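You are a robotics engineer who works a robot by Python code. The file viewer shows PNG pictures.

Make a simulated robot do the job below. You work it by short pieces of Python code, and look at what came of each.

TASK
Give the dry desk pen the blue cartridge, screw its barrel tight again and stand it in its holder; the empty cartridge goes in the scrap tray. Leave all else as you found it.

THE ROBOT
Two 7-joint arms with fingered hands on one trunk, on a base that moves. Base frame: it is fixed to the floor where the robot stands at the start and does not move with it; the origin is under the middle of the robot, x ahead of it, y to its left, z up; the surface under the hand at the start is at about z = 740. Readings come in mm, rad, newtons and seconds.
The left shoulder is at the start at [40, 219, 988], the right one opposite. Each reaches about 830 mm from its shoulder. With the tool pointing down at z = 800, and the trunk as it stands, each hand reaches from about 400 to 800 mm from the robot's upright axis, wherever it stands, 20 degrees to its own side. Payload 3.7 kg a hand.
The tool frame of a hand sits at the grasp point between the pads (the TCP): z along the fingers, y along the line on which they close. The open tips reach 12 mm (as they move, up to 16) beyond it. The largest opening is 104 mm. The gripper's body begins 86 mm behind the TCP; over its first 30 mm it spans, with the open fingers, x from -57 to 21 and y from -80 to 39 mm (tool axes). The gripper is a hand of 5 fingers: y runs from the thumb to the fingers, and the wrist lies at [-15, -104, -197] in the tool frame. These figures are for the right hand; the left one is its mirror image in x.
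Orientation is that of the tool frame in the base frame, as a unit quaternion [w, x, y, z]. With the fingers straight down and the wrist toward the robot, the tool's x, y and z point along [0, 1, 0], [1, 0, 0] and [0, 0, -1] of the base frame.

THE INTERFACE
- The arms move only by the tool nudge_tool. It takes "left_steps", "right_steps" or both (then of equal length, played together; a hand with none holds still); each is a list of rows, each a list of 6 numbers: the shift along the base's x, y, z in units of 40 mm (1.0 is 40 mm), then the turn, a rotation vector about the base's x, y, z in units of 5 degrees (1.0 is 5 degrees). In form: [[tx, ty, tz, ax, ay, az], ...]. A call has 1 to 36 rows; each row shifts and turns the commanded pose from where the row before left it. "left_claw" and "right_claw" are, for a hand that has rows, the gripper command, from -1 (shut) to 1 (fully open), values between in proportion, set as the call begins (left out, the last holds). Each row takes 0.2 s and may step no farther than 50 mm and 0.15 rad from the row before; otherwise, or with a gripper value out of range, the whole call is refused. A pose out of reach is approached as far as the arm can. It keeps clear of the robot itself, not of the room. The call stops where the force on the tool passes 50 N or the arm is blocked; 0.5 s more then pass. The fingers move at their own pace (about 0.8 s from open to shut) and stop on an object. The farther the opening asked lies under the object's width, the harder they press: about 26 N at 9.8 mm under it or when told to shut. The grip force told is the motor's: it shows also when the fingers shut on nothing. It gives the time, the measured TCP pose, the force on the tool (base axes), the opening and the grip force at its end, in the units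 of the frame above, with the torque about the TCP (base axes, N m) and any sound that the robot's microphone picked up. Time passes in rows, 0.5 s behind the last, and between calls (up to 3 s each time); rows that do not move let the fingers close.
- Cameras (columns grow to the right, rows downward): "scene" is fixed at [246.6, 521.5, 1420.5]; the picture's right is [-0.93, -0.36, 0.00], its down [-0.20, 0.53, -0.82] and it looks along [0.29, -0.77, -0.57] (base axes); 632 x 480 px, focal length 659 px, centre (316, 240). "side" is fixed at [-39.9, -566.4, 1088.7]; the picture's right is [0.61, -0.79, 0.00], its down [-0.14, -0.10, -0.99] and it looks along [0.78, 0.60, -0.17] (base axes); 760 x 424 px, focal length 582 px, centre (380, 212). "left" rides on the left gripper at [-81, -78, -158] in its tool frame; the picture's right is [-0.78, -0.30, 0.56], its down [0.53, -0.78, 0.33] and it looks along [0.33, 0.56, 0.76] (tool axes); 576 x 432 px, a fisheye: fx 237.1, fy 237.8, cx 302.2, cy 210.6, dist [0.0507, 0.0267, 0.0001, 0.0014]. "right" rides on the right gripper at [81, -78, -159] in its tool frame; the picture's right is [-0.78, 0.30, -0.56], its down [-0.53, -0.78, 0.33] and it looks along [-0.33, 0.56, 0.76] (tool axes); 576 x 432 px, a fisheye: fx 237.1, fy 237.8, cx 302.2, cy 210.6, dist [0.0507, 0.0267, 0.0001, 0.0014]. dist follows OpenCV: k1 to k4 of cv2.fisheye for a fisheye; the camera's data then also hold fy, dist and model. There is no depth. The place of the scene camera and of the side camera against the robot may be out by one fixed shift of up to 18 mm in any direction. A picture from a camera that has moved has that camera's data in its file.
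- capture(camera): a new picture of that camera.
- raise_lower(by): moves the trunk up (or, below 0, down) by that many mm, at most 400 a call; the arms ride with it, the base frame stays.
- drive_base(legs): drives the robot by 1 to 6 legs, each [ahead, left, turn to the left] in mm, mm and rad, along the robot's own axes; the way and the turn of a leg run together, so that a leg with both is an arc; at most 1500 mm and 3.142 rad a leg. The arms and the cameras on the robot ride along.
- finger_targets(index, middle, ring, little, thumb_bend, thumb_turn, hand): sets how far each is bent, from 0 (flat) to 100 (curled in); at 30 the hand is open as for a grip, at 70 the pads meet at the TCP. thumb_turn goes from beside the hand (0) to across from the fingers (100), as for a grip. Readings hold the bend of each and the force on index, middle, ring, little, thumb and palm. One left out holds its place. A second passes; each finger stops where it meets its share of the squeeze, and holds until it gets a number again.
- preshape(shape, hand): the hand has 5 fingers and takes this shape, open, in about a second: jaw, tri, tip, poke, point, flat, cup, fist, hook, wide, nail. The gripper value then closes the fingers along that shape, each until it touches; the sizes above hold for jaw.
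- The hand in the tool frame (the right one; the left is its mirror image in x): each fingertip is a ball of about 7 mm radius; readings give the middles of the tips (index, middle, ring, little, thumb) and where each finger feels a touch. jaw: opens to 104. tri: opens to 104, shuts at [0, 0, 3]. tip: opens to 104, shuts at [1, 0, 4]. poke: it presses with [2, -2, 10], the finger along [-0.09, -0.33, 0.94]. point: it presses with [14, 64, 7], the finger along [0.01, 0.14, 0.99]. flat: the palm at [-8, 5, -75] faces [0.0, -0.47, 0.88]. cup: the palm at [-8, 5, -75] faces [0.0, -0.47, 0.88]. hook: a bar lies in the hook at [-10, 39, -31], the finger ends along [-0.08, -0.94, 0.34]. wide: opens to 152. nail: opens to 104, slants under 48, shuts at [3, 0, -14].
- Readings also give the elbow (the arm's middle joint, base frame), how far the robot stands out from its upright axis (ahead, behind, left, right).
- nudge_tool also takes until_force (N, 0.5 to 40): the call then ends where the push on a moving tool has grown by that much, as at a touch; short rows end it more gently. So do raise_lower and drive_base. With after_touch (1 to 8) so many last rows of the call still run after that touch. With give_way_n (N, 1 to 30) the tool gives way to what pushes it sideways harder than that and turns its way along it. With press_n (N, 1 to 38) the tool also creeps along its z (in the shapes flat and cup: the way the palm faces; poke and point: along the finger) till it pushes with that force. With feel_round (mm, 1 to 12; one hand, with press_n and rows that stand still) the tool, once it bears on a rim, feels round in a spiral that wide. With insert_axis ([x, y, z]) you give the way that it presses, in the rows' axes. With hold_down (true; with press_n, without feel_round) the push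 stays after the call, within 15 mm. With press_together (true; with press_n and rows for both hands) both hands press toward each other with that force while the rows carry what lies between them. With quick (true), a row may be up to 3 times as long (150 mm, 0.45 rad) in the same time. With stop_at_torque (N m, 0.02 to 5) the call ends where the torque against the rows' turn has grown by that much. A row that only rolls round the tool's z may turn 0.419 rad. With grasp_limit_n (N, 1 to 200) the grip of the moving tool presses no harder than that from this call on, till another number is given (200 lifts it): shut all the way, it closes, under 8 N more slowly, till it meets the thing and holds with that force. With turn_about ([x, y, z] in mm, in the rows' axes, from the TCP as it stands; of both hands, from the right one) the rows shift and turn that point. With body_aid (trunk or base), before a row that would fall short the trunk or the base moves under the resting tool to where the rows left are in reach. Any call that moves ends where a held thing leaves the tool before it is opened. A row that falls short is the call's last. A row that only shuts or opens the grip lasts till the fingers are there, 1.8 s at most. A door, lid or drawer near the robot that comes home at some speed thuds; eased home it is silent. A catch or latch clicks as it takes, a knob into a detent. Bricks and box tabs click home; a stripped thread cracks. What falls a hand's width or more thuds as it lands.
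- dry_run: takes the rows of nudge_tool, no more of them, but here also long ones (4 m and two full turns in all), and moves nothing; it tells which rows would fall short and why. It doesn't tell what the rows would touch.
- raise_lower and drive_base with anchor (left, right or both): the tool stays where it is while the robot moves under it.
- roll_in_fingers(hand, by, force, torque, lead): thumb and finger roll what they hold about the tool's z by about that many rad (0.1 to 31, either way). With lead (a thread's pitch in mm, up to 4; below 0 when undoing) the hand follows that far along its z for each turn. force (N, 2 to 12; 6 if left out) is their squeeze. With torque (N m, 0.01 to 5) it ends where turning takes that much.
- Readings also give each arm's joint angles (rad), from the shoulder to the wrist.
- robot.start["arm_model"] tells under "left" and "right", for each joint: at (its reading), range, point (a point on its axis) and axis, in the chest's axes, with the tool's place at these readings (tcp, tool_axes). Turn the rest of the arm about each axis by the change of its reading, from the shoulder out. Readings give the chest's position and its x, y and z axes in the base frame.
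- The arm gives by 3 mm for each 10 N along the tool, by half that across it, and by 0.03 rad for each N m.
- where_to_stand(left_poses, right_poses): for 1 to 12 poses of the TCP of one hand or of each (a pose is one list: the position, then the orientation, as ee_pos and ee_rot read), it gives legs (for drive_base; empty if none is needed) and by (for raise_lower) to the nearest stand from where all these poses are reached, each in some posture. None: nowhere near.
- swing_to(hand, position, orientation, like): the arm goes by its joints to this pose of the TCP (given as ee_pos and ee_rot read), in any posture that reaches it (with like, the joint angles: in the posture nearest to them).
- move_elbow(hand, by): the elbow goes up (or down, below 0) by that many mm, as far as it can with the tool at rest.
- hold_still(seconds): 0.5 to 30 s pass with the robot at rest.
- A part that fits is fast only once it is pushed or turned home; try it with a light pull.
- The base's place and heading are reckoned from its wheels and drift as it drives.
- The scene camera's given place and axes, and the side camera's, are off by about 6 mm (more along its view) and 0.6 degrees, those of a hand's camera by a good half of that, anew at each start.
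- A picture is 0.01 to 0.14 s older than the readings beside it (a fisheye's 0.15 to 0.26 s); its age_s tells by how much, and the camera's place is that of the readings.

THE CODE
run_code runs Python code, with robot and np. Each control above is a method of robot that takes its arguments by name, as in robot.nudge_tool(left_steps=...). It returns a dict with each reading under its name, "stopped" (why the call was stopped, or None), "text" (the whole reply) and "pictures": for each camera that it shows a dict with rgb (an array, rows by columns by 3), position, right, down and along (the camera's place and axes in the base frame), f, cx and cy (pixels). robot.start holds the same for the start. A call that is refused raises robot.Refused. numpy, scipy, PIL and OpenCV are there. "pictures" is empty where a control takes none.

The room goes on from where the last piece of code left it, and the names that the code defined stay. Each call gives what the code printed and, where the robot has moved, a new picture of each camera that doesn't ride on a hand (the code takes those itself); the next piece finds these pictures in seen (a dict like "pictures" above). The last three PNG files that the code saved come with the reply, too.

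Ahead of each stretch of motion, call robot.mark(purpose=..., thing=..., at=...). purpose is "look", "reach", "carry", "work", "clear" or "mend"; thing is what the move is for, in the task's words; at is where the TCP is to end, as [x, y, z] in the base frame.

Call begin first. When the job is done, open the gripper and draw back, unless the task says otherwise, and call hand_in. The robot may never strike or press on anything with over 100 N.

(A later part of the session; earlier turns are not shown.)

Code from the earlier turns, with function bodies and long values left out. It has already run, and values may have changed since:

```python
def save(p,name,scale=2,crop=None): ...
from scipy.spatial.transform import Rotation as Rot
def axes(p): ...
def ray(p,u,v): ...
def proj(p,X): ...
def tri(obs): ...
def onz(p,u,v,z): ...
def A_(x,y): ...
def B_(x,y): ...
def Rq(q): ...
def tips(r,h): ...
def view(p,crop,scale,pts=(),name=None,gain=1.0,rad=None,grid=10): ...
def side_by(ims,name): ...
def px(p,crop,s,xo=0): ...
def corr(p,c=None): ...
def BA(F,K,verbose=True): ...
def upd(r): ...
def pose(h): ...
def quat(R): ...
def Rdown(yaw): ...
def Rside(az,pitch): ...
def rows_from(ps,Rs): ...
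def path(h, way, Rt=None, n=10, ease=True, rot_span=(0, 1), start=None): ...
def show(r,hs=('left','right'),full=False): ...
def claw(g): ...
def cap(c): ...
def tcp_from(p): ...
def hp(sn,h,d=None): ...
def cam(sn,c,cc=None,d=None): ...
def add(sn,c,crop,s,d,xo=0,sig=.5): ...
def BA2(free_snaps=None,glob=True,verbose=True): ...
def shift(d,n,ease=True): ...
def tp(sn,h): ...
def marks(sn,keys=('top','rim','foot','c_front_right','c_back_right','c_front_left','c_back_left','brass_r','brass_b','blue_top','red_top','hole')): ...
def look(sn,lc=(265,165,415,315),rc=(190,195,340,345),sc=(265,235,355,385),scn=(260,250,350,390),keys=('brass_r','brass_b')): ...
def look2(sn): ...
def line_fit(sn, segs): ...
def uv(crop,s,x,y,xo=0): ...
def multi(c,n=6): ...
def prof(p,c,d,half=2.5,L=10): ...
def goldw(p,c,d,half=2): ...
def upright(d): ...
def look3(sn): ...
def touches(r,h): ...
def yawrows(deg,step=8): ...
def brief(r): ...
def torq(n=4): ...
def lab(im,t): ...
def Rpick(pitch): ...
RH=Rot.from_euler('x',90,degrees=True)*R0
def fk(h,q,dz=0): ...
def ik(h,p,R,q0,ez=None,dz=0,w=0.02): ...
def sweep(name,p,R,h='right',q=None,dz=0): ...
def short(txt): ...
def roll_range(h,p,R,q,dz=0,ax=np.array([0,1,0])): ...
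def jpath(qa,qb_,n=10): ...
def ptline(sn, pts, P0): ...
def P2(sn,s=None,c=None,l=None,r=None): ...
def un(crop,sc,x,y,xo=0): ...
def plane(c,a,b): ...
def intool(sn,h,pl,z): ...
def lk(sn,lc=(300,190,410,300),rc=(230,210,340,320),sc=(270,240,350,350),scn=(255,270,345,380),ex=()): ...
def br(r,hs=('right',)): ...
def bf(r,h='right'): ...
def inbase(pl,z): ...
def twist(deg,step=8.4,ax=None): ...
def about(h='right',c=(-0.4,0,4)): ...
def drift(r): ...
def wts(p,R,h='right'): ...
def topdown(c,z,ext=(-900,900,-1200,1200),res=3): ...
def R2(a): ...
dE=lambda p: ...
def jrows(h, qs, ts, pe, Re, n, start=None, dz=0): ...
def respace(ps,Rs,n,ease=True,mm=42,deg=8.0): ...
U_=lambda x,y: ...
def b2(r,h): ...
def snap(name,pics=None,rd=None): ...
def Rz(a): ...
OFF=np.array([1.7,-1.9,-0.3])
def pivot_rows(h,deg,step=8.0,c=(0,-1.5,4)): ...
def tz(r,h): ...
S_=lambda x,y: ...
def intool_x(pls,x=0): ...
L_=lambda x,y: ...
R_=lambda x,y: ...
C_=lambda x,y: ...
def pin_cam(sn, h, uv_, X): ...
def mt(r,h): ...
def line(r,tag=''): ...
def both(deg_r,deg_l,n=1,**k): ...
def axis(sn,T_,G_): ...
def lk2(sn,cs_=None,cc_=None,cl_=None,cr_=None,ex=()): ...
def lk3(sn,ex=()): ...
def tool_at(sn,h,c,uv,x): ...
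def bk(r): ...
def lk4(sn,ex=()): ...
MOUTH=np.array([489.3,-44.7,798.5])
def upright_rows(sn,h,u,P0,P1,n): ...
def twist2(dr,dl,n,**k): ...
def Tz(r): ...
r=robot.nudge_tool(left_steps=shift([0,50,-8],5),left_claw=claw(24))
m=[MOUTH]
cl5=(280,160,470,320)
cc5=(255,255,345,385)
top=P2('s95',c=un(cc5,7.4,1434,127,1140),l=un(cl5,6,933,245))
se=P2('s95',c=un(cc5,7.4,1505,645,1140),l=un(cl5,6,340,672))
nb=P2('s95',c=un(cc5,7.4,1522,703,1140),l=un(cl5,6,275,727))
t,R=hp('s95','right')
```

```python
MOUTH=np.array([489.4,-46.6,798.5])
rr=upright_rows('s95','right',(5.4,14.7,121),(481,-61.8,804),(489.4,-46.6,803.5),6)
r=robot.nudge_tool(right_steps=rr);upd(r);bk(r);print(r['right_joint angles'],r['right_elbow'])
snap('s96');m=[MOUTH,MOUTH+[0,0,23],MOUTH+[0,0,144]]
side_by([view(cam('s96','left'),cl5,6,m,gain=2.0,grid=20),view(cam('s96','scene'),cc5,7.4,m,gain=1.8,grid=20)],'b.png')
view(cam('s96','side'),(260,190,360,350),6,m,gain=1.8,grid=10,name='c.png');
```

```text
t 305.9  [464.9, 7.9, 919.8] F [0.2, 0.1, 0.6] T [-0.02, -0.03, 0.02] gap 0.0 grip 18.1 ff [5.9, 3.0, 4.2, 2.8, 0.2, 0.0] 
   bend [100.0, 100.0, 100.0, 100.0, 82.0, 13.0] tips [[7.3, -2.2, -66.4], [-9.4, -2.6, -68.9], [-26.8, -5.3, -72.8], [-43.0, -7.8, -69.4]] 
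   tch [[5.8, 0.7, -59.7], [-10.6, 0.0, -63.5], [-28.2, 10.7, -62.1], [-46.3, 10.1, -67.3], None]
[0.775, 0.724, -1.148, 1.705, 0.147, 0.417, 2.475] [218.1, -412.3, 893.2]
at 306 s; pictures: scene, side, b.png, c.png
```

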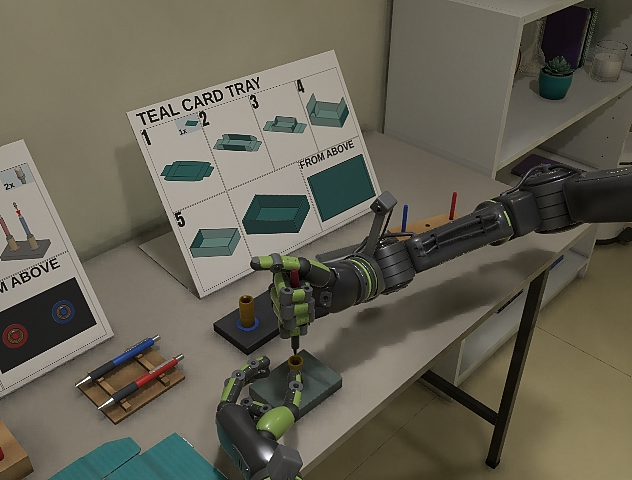

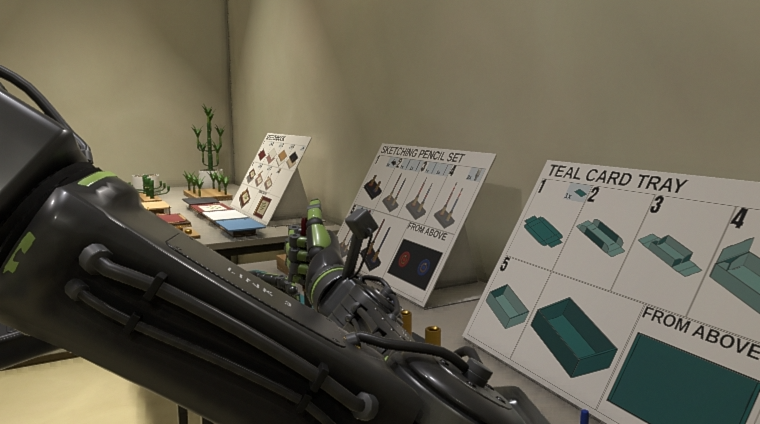

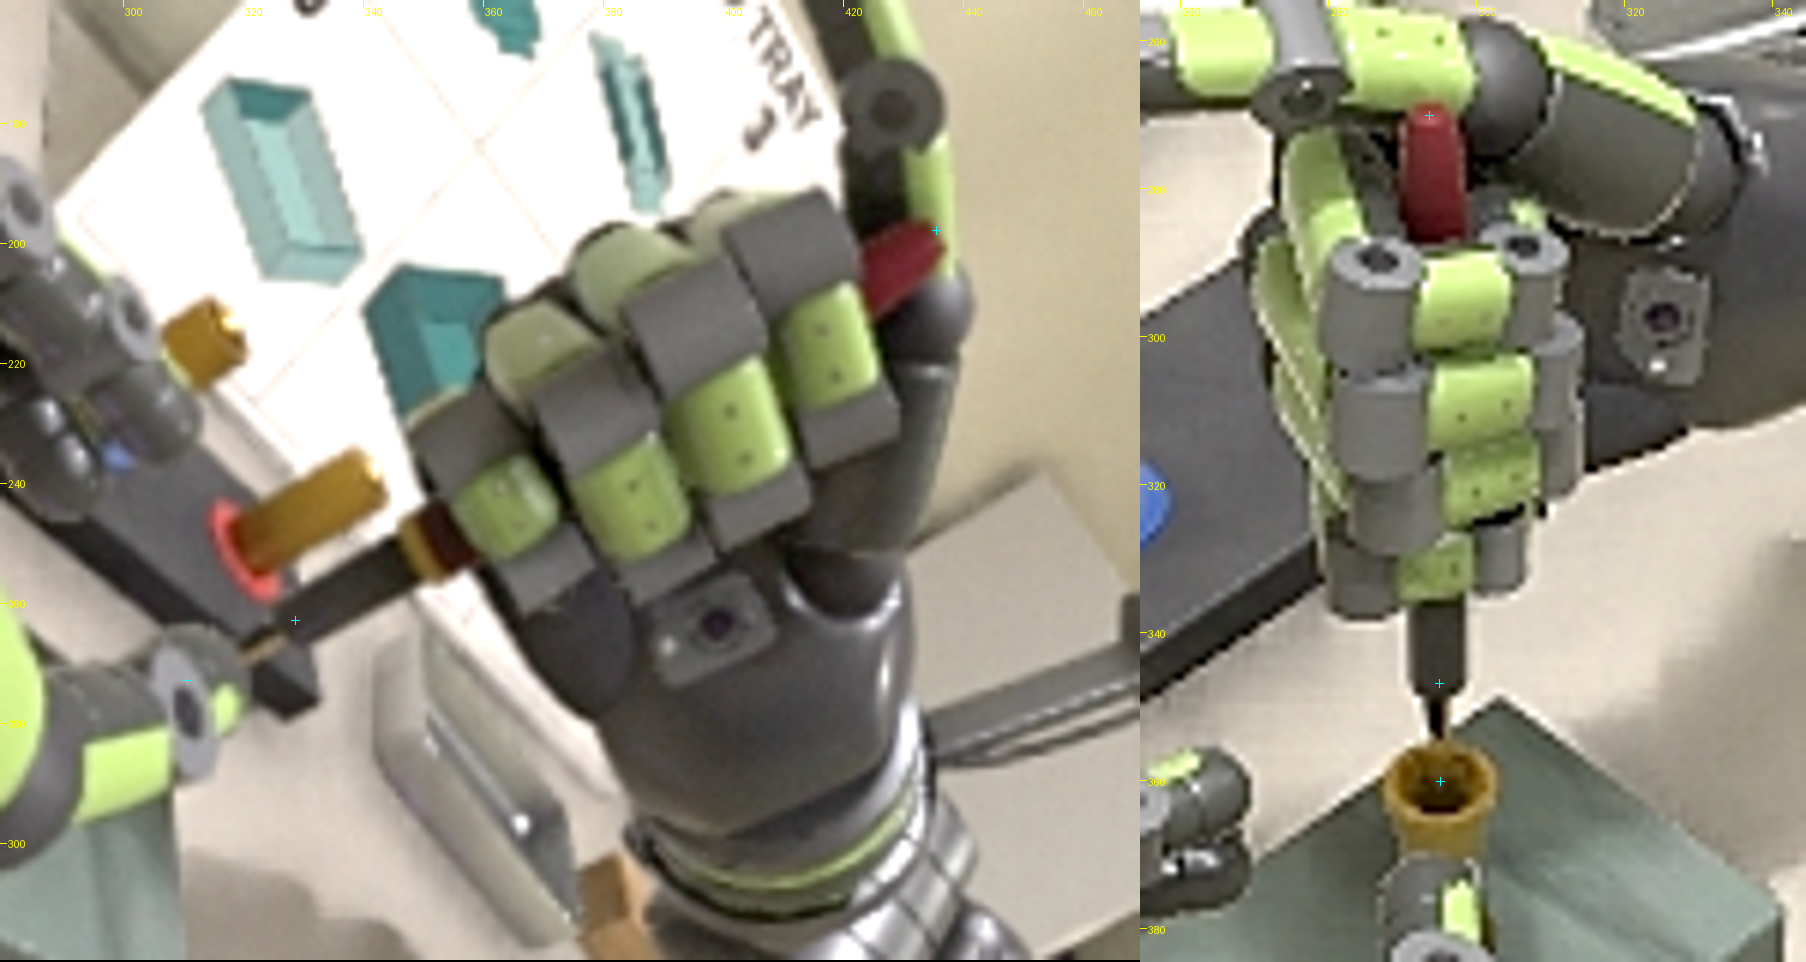

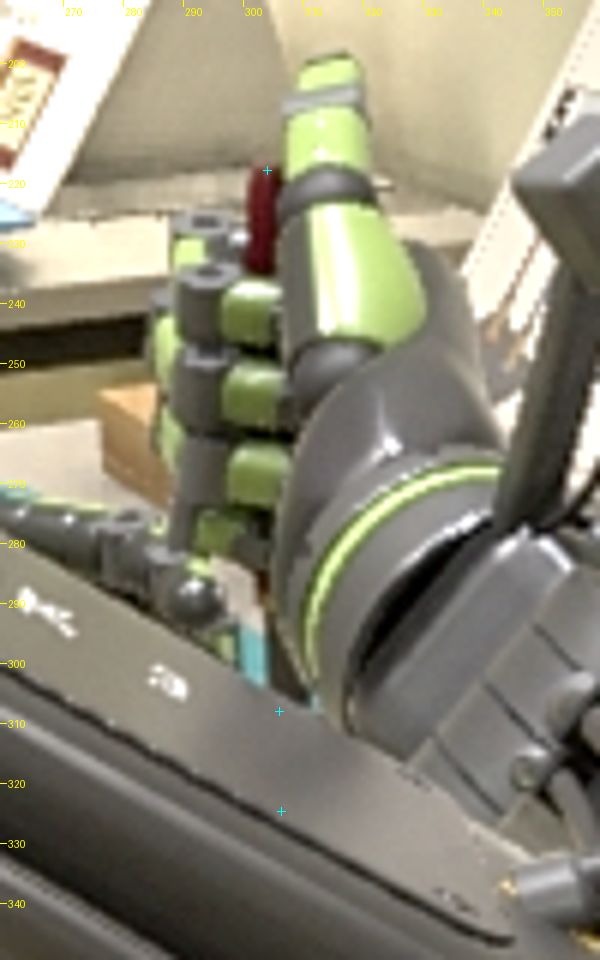

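```python
rr=upright_rows('s96','right',(-0.9,2.5,121),(490.3,-49.3,803.5),(489.4,-46.6,799),2)+shift([0,0,-20],4,False)
ll=shift([0,35,0],6)
r=robot.nudge_tool(right_steps=rr,left_steps=ll,until_force=3);upd(r);bk(r)
if not r['stopped']:
    r=robot.nudge_tool(right_steps=shift([0,0,-16],6,False),until_force=2.5);upd(r);bk(r)
snap('s97');m=[MOUTH,MOUTH+[0,0,11.5],MOUTH+[0,0,109]]
cc6=(250,270,345,400)
side_by([view(cam('s97','left'),cl5,6,m,gain=2.0,grid=20),view(cam('s97','scene'),cc6,7.4,m,gain=1.8,grid=20)],'b.png')
```

```text
t 308.5  [465.7, 9.4, 897.7] F [0.0, -0.5, -0.2] T [0.03, 0.01, -0.01] gap 0.0 grip 18.5 ff [6.1, 3.5, 3.9, 3.1, 0.2, 0.1] 
   bend [100.0, 100.0, 100.0, 100.0, 82.0, 13.0] tips [[7.3, -2.2, -66.4], [-9.4, -2.6, -68.9], [-26.9, -5.4, -74.3], [-43.0, -7.8, -69.4]] 
   tch [[6.1, 1.1, -59.9], [-11.3, 0.3, -64.0], [-27.4, 11.2, -62.1], [-46.3, 9.0, -67.1], None]
t 310.3 stopped in row 6 (right hand): the force on the tool changed by as much as was asked; the commanded pose now lies on the row's line, as far along as the tool got [465.0, 9.6, 884.6] F [0.4, 1.1, 1.2] T [0.07, -0.1, 0.04] gap 0.0 grip 25.9 ff [6.8, 2.9, 5.6, 4.2, 0.3, 0.1] 
   bend [100.0, 100.0, 100.0, 100.0, 82.0, 13.0] tips [[8.5, -1.1, -64.5], [-9.4, -2.6, -68.9], [-29.1, -5.3, -74.5], [-43.0, -7.8, -69.4]] 
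   tch [[5.6, 1.7, -60.1], [-10.8, 0.1, -64.3], [-27.6, 10.4, -62.6], [-46.0, 9.8, -66.8], [31.7, 11.9, -55.4]]
at 310 s; pictures: scene, side, b.png
```

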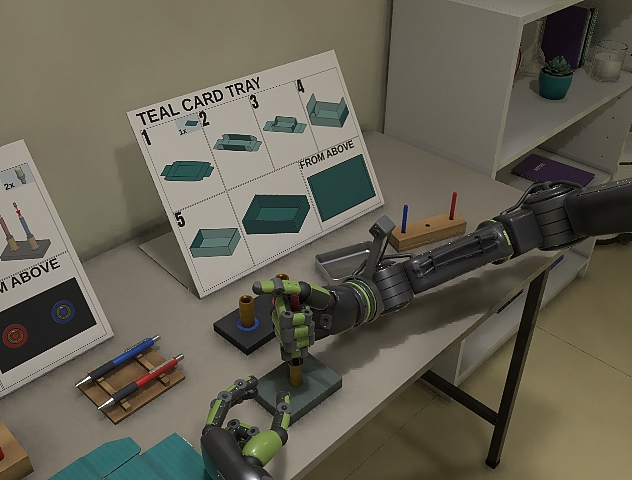

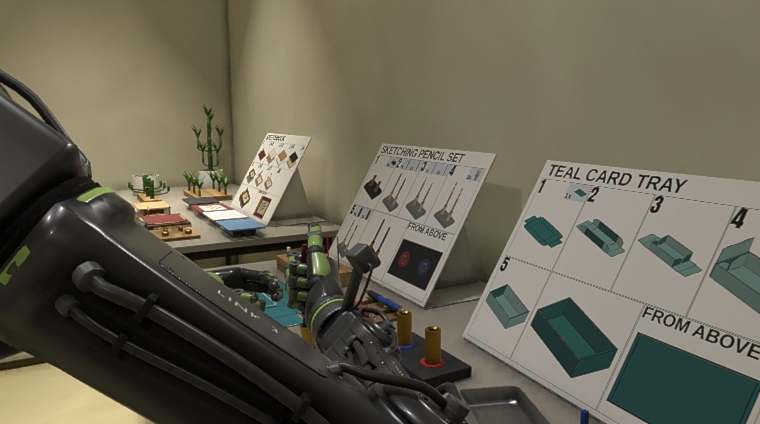

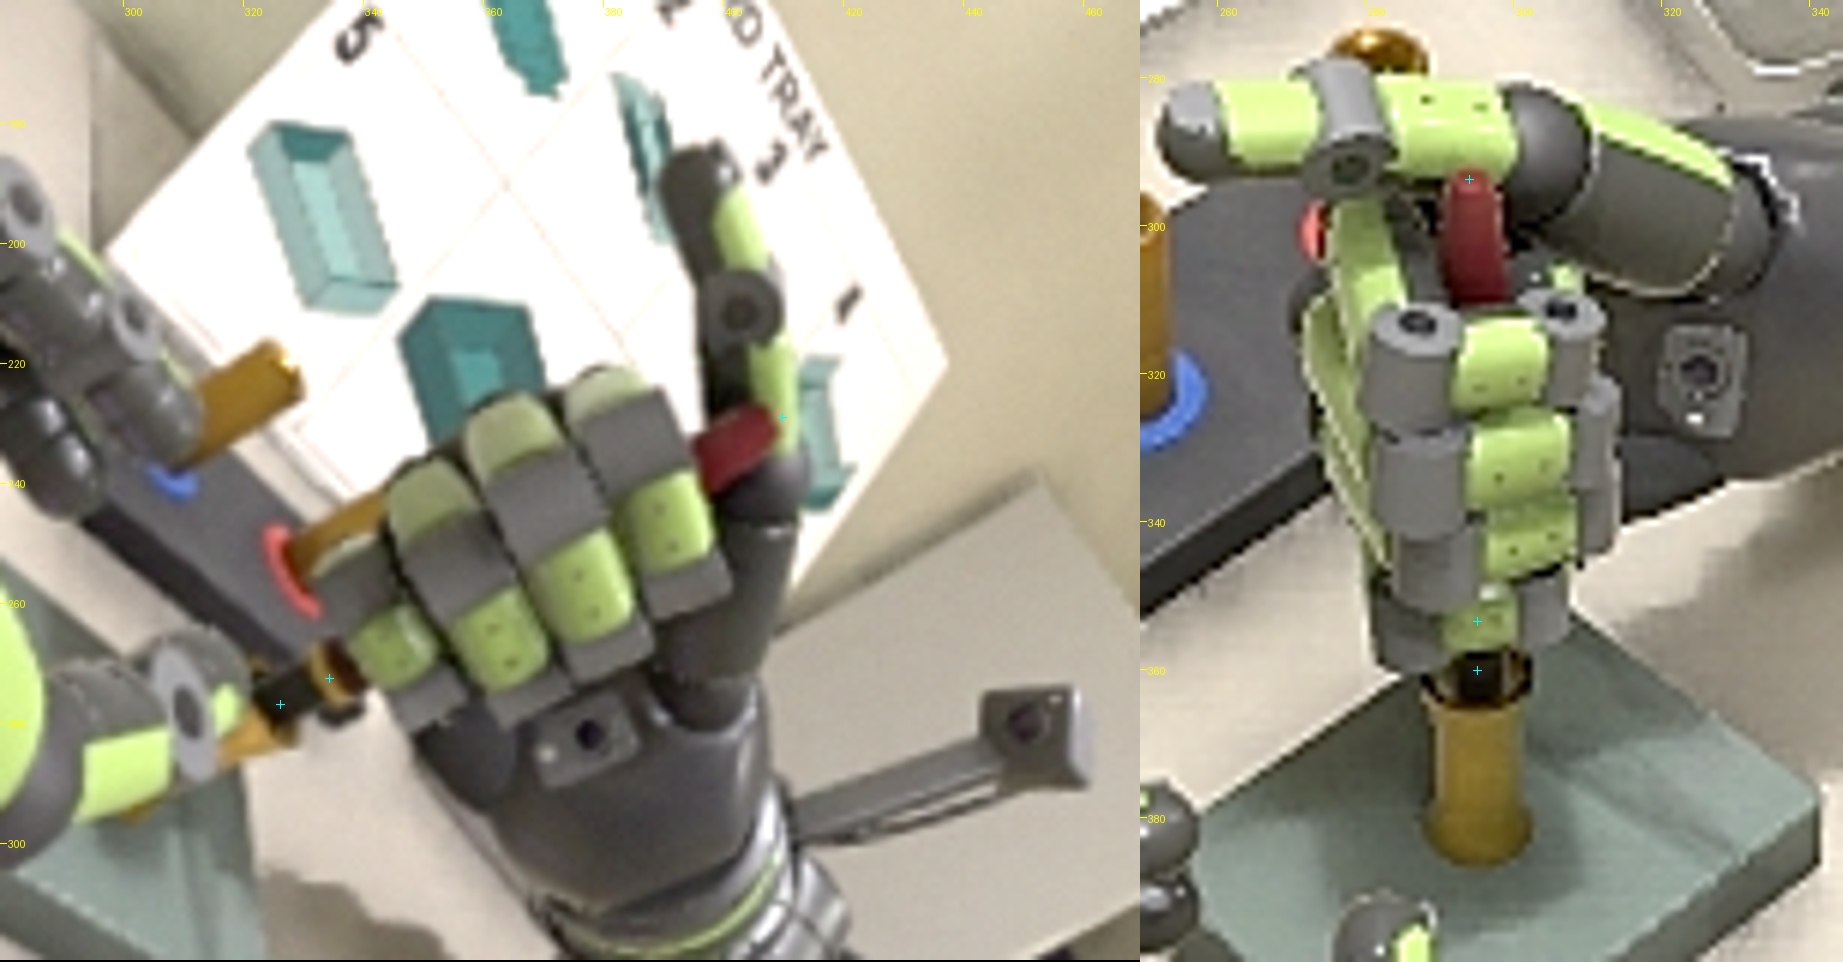

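```python
robot.mark(purpose='clear',thing='desk pen',at=[490,-88,852])
p,R=pose('right')
d1=np.array([1,0.0,0.15]);d1/=np.linalg.norm(d1);d0=np.array([1,0.08,0.19]);d0/=np.linalg.norm(d0)
ax_=np.cross(R.apply(d1),R.apply(d0));R1=Rot.from_rotvec(ax_)*R
p1=p+R.apply([6,6,-56])-R1.apply([6,14.0,-55])
rows=rows_from(np.array([p,p1]),[R,R1]);print(np.round(rows,2))
r=robot.nudge_tool(right_steps=rows,right_claw=1.0);upd(r);bk(r)
snap('s98');m=[MOUTH,MOUTH+[0,0,11.5],MOUTH+[0,0,109]]
side_by([view(cam('s98','left'),cl5,6,m,gain=2.0,grid=20),view(cam('s98','scene'),cc6,7.4,m,gain=1.8,grid=20)],'b.png')
```

```text
[[-0.18 -0.07 -0.05 -0.66  0.76  0.01]]
t 311.2  [456.0, 5.9, 882.4] F [-0.6, 0.9, 0.9] T [0.01, -0.02, -0.03] gap 38.7 grip 0.1 ff [0.0, 0.0, 0.0, 0.0, 0.1, 0.0] 
   bend [59.0, 58.0, 65.0, 67.0, 76.0, 13.0] tips [[7.9, 32.9, -17.0], [-9.6, 32.3, -12.2], [-28.6, 23.8, -16.4], [-45.0, 22.2, -29.8]] 
   tch None
at 311 s; pictures: scene, side, b.png
```

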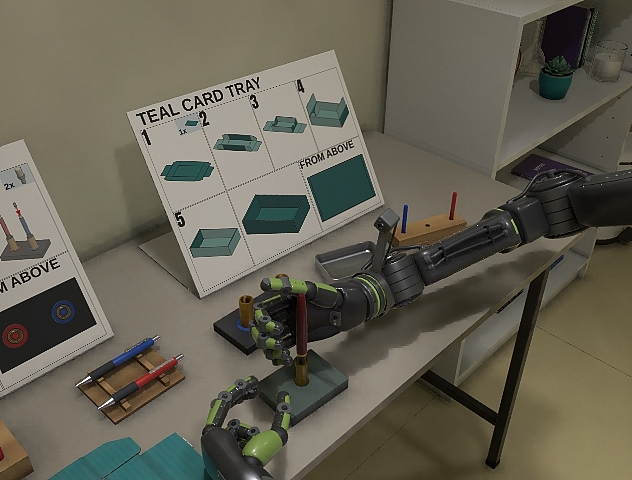

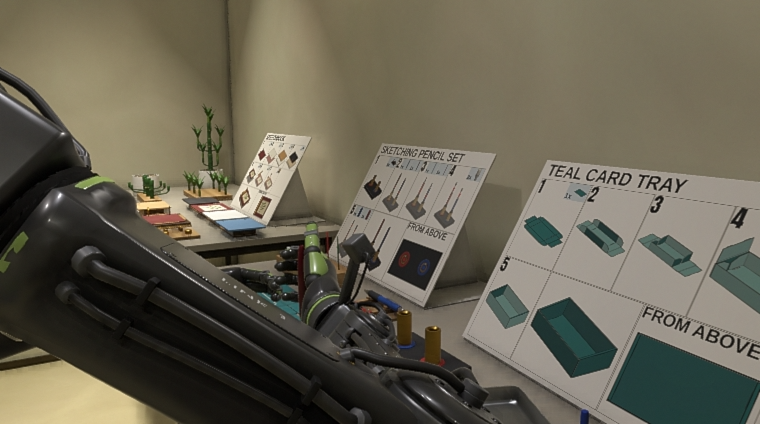

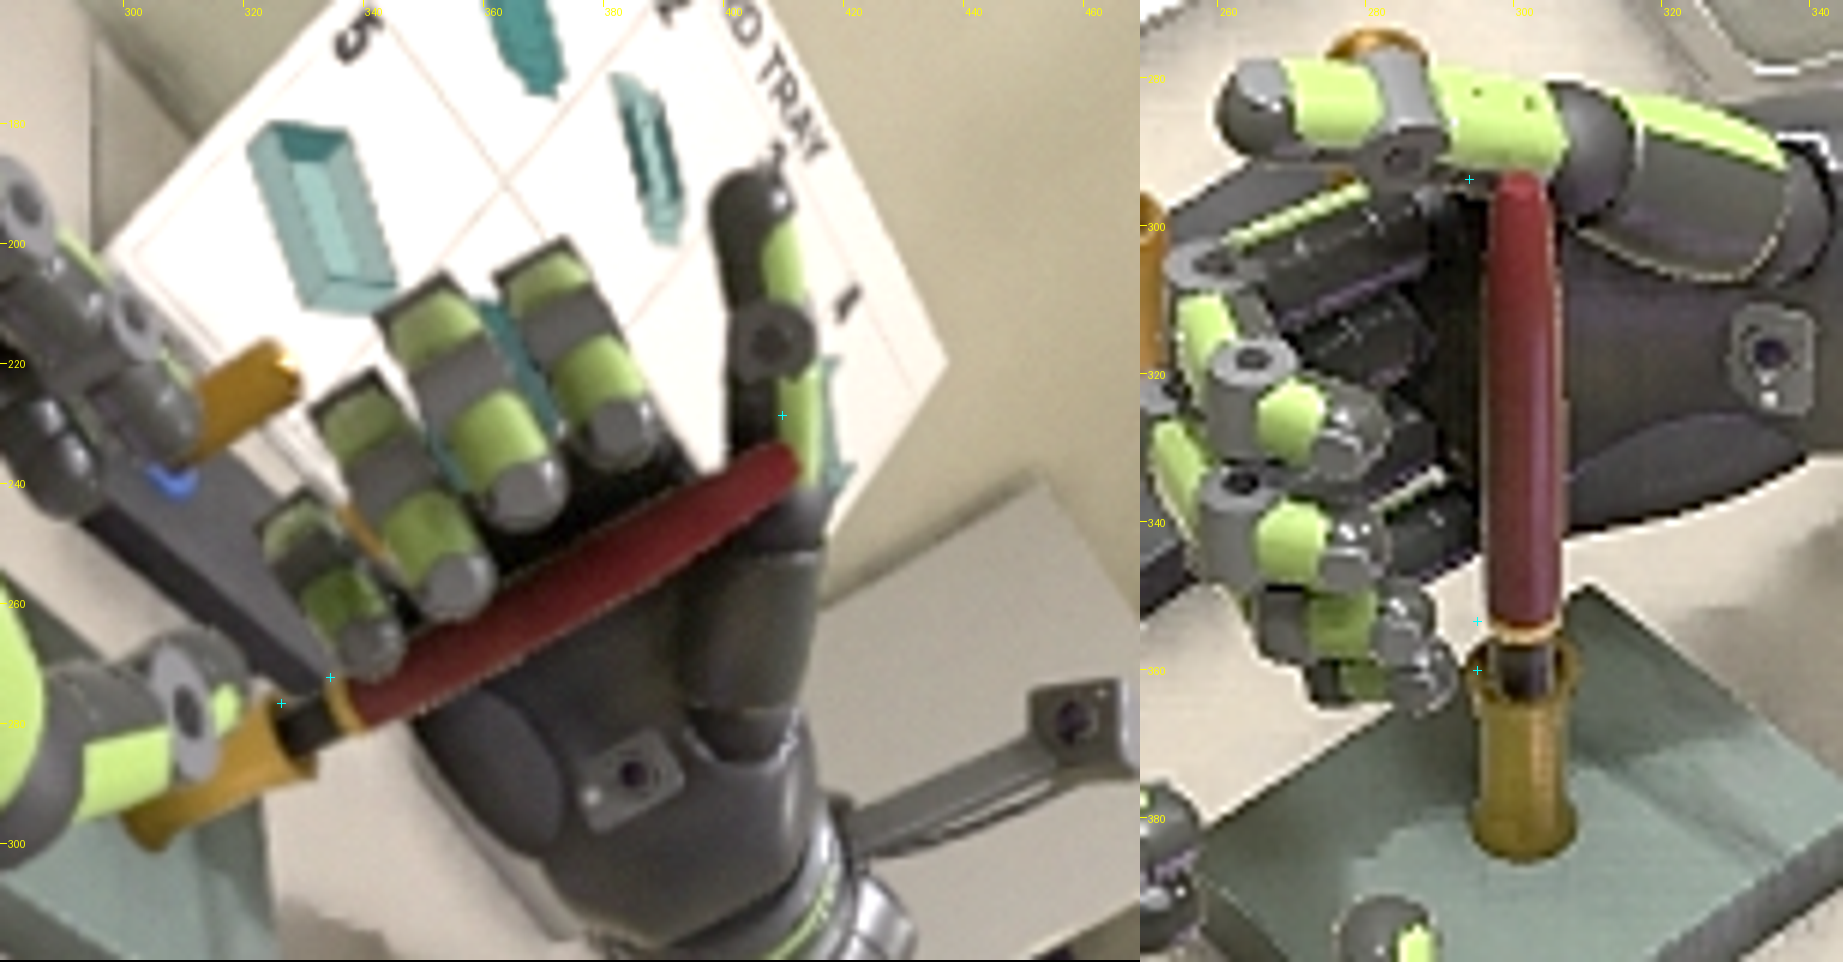

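```python
MOUTH=onz(cam('s98','scene'),*un(cc6,7.4,1523,668,1140),798.5);print(MOUTH)
p,R=pose('right');Y=Rz(15)
RH5=Rz(8)*RH
PR=MOUTH*[1,1,0]-OFF*[1,1,0]+[0,0,851]-RH5.apply([0,-1.0,3.9])   # grip pose, readings
robot.mark(purpose='reach',thing='desk pen barrel (side grip)',at=[float(x) for x in PR.round()])
rows=path('right',[p+Y.apply([14,-4,0]),p+Y.apply([15,-55,-3]),PR+RH5.apply([0,0,-34])],RH5,n=11,rot_span=(.5,1))
r=robot.nudge_tool(right_steps=rows);upd(r)
r=robot.preshape(shape='tri',hand='right');upd(r);br(r);print(r['right_joint angles'],PR)
lk('s99',lc=(300,200,440,320),rc=(180,180,340,330),sc=(265,240,345,350),scn=(260,275,345,385),ex=[MOUTH,MOUTH+[0,0,11.5],MOUTH+[0,0,109]])
```

```text
[482.4 -49.9 798.5]
t 314.7 
   r [489.8, -86.0, 852.0] F [0.6, 0.5, -0.7] T [0.01, 0.02, 0.0] ff [0.1, 0.0, 0.0] tips [[7.8, 58.1, 2.5], [-9.2, 56.9, 2.2], [6.6, -56.5, 3.7]] tch []
[0.766, 0.925, -1.199, 1.639, 0.08, 0.457, 2.527] [482.23304316 -51.72287237 851.        ]
at 315 s; pictures: scene, side, c.png
```

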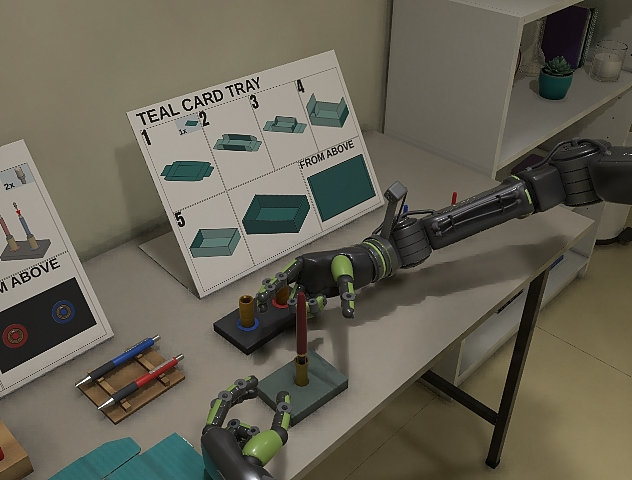

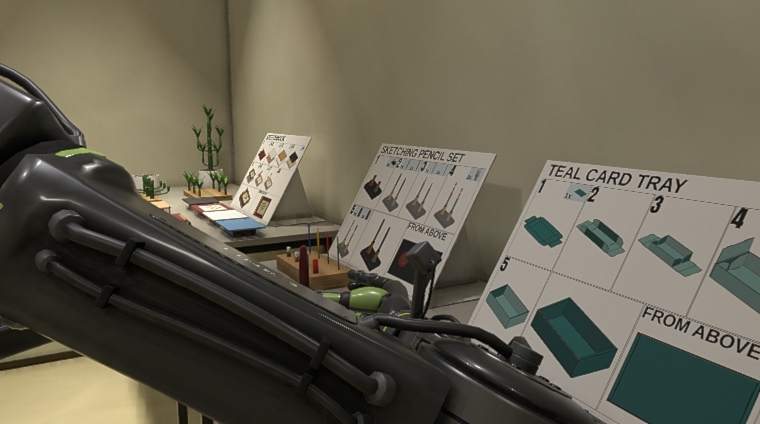

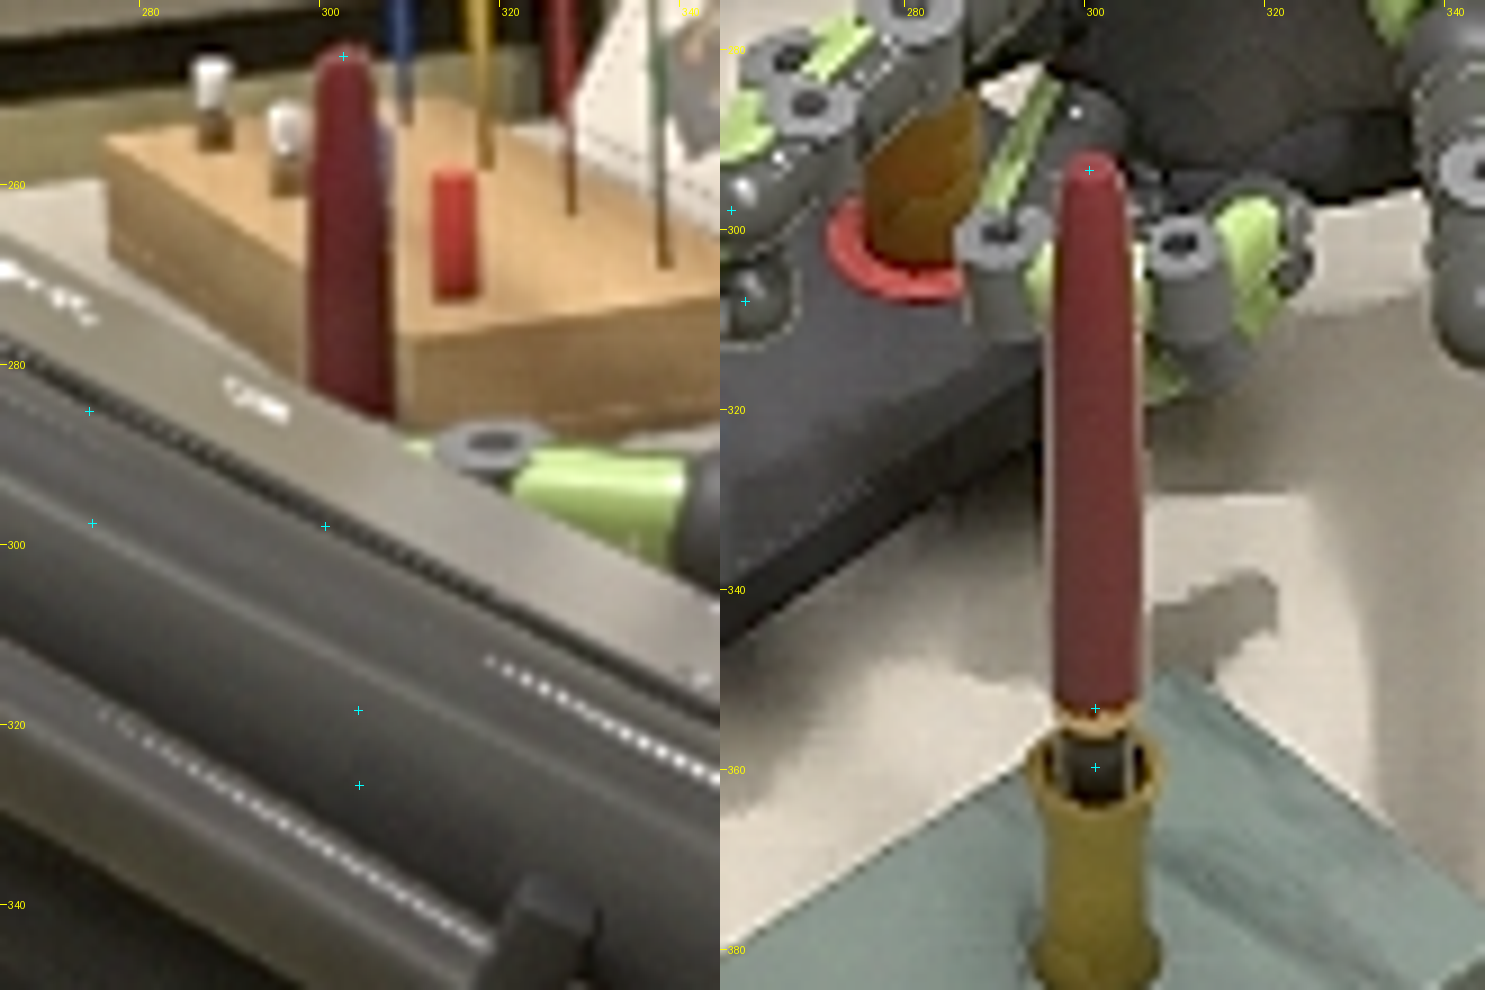

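View /workdir/runs/start0/b.png

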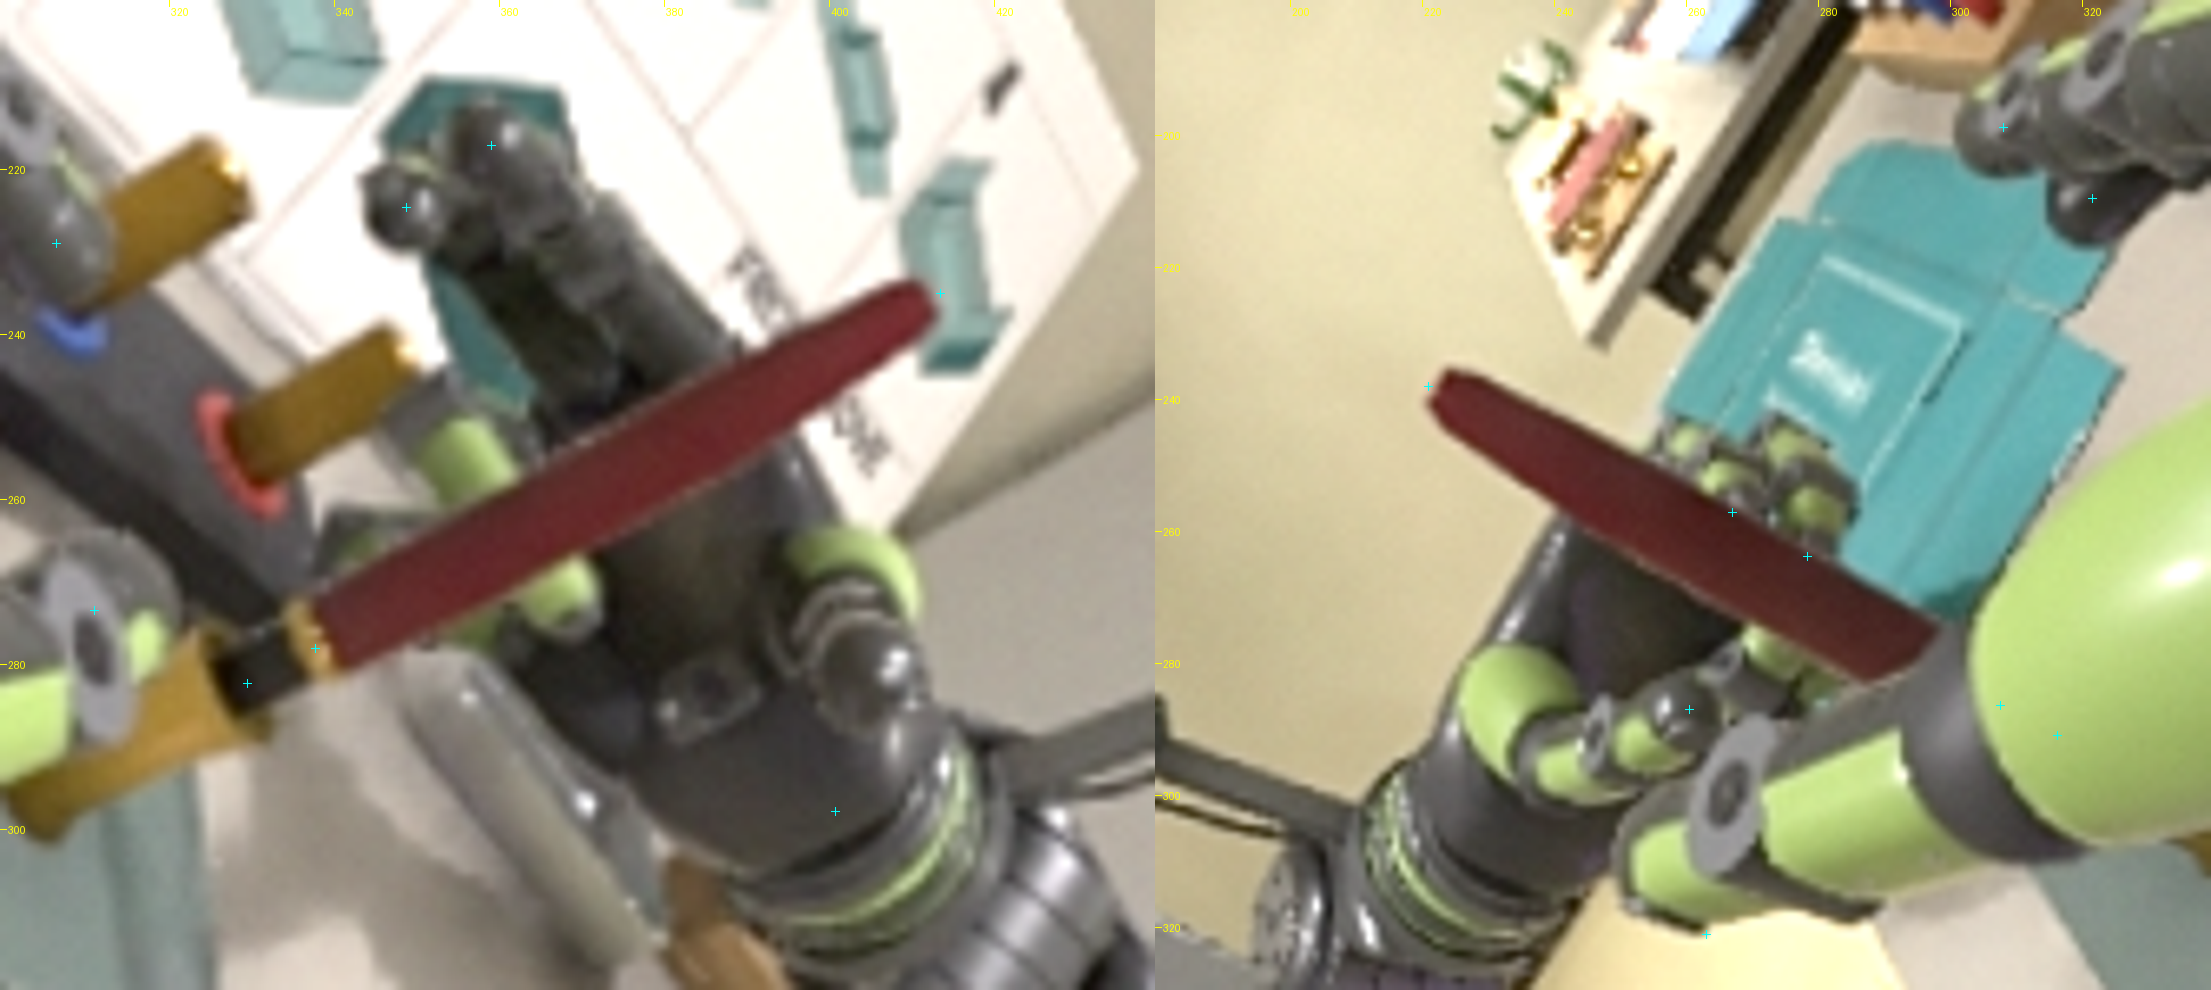

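```python
PR2=PR+RH5.apply([0,-0.4,0.3])
r=robot.nudge_tool(right_steps=path('right',[PR2],RH5,n=6),right_claw=claw(22));upd(r);br(r)
r=robot.nudge_tool(right_steps=[[0]*6]*2,right_claw=-1,grasp_limit_n=7);upd(r);br(r);print(PR2,mt(r,'right'))
lk('s100',lc=(300,200,440,320),rc=(180,180,340,330),sc=(265,240,345,350),scn=(260,275,345,385),ex=[MOUTH,MOUTH+[0,0,11.5],MOUTH+[0,0,109]])
```

```text
t 316.5 
   r [481.7, -51.4, 852.0] F [0.1, 0.7, -0.2] T [-0.01, -0.01, -0.01] ff [0.1, 0.1, 0.1] tips [[8.3, 18.6, 4.3], [-9.2, 18.0, 3.8], [-0.5, -19.2, 2.7]] tch []
t 317.6 
   r [481.7, -51.7, 852.1] F [-0.06, -0.06, 0.15] T [-0.03, 0.01, 0.02] ff [4.0, 3.2, 7.0] tips [[8.5, 10.6, 4.0], [-9.4, 11.7, 3.9], [0.7, -13.5, 3.7]] tch [[9.0, 6.1, 4.5], [-8.6, 6.7, 4.3], [-0.4, -7.2, 4.0]]
[481.795184   -51.48146119 851.        ] 4.2
at 318 s; pictures: scene, side, c.png
```

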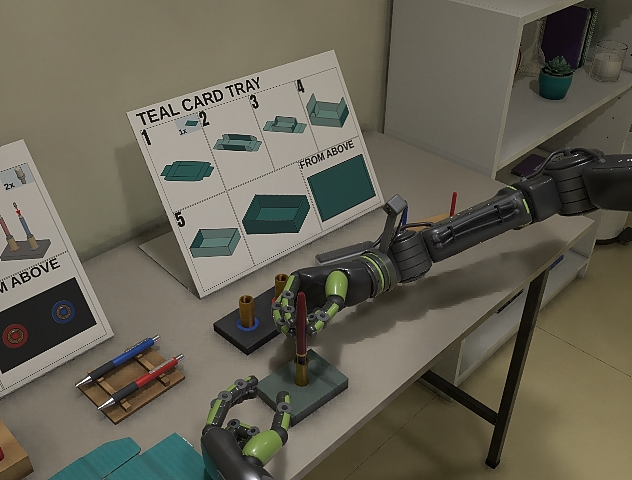

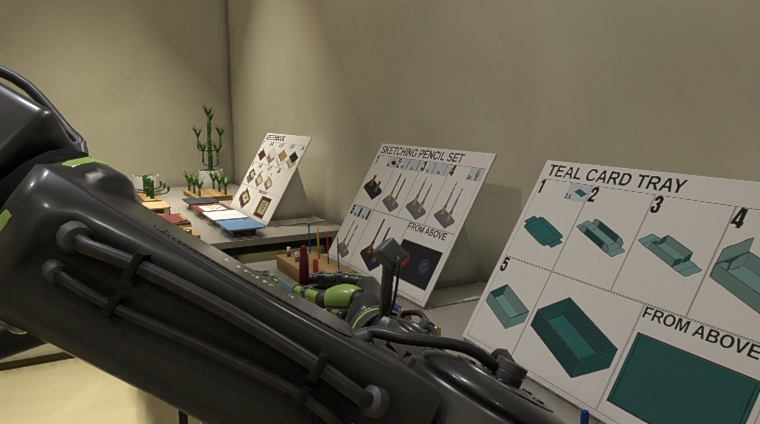

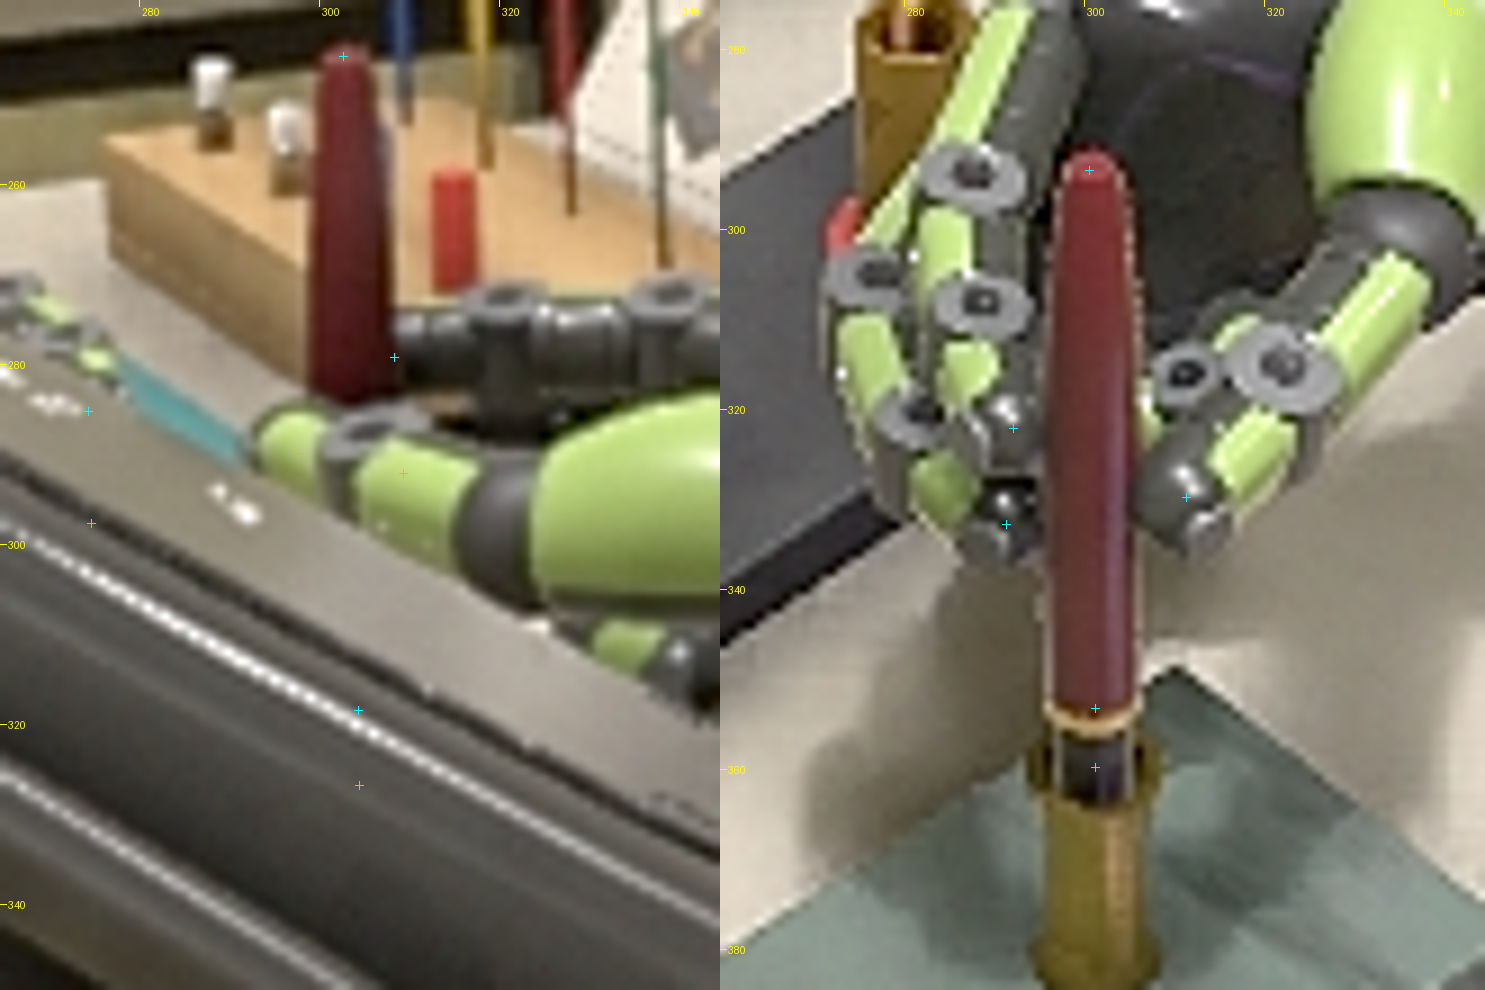

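```python
m1=mt(r,'right')
r=robot.hold_still(seconds=0.5);upd(r);br(r);m2=mt(r,'right');print(m1,m2)
mm=(m1+m2)/2
if mm>3.85:
    dz=min(1.2,(mm-3.55)*1.75)
    r=robot.nudge_tool(right_steps=[[0]*6]+shift(RH5.apply([0,0,dz]),1,False),right_claw=claw(16));upd(r)
    r=robot.nudge_tool(right_steps=[[0]*6]*2,right_claw=-1);upd(r);br(r);print(dz,mt(r,'right'))
```

```text
t 318.1 
   r [481.8, -51.7, 852.1] F [0.01, 0.13, 0.39] T [0.01, 0.01, -0.01] ff [4.0, 3.0, 7.1] tips [[8.5, 10.6, 4.0], [-9.4, 11.7, 3.9], [0.7, -13.5, 3.7]] tch [[8.1, 5.8, 4.1], [-8.5, 6.9, 3.8], [0.0, -7.8, 3.5]]
4.2 3.7249999999999996
t 320.7 
   r [481.8, -51.7, 851.7] F [0.07, 0.19, 0.18] T [0.0, 0.01, 0.0] ff [3.5, 3.9, 7.5] tips [[8.5, 11.1, 3.5], [-8.2, 11.6, 4.2], [0.0, -13.4, 3.2]] tch [[9.0, 6.7, 3.9], [-6.6, 6.3, 4.5], [0.2, -8.1, 4.3]]
0.7218750000000002 4.25
at 321 s; pictures: scene, side
```

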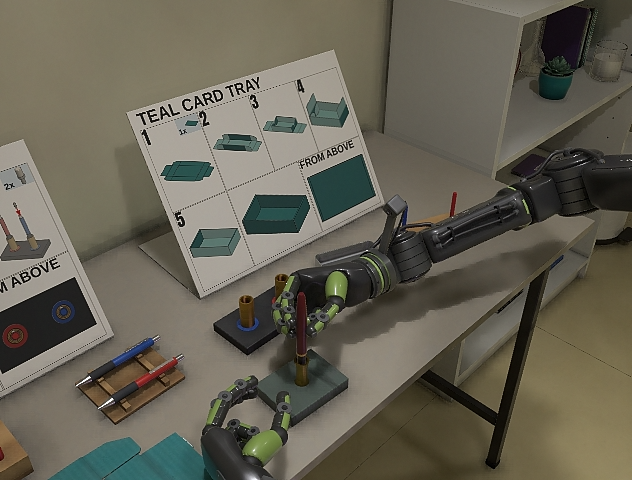

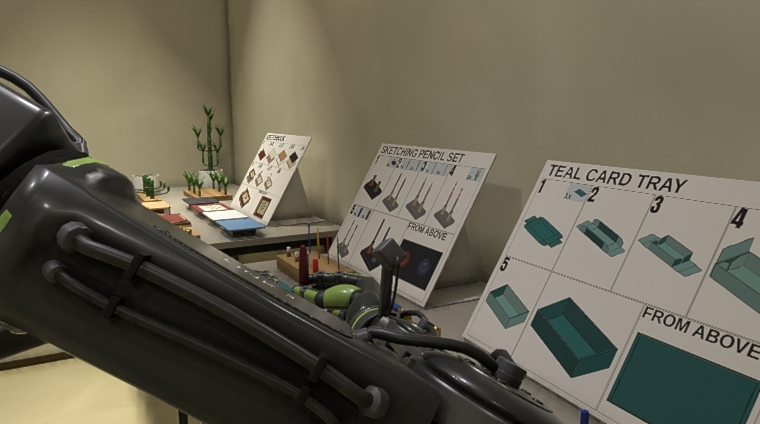

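```python
r=robot.nudge_tool(right_steps=[[0]*6]+shift(RH5.apply([0,0,0.9]),1,False),right_claw=claw(16));upd(r)
r=robot.nudge_tool(right_steps=[[0]*6]*2,right_claw=-1);upd(r);br(r);print(mt(r,'right'))
```

```text
t 323.3 
   r [480.5, -50.5, 851.5] F [-0.15, 0.18, 0.27] T [0.0, 0.0, -0.03] ff [3.9, 4.0, 7.3] tips [[8.9, 11.8, 3.9], [-9.2, 11.2, 3.9], [-0.4, -12.2, 2.8]] tch [[9.9, 7.5, 2.8], [-8.3, 6.1, 3.7], [0.2, -6.8, 2.1]]
2.675
at 323 s; pictures: scene, side
```

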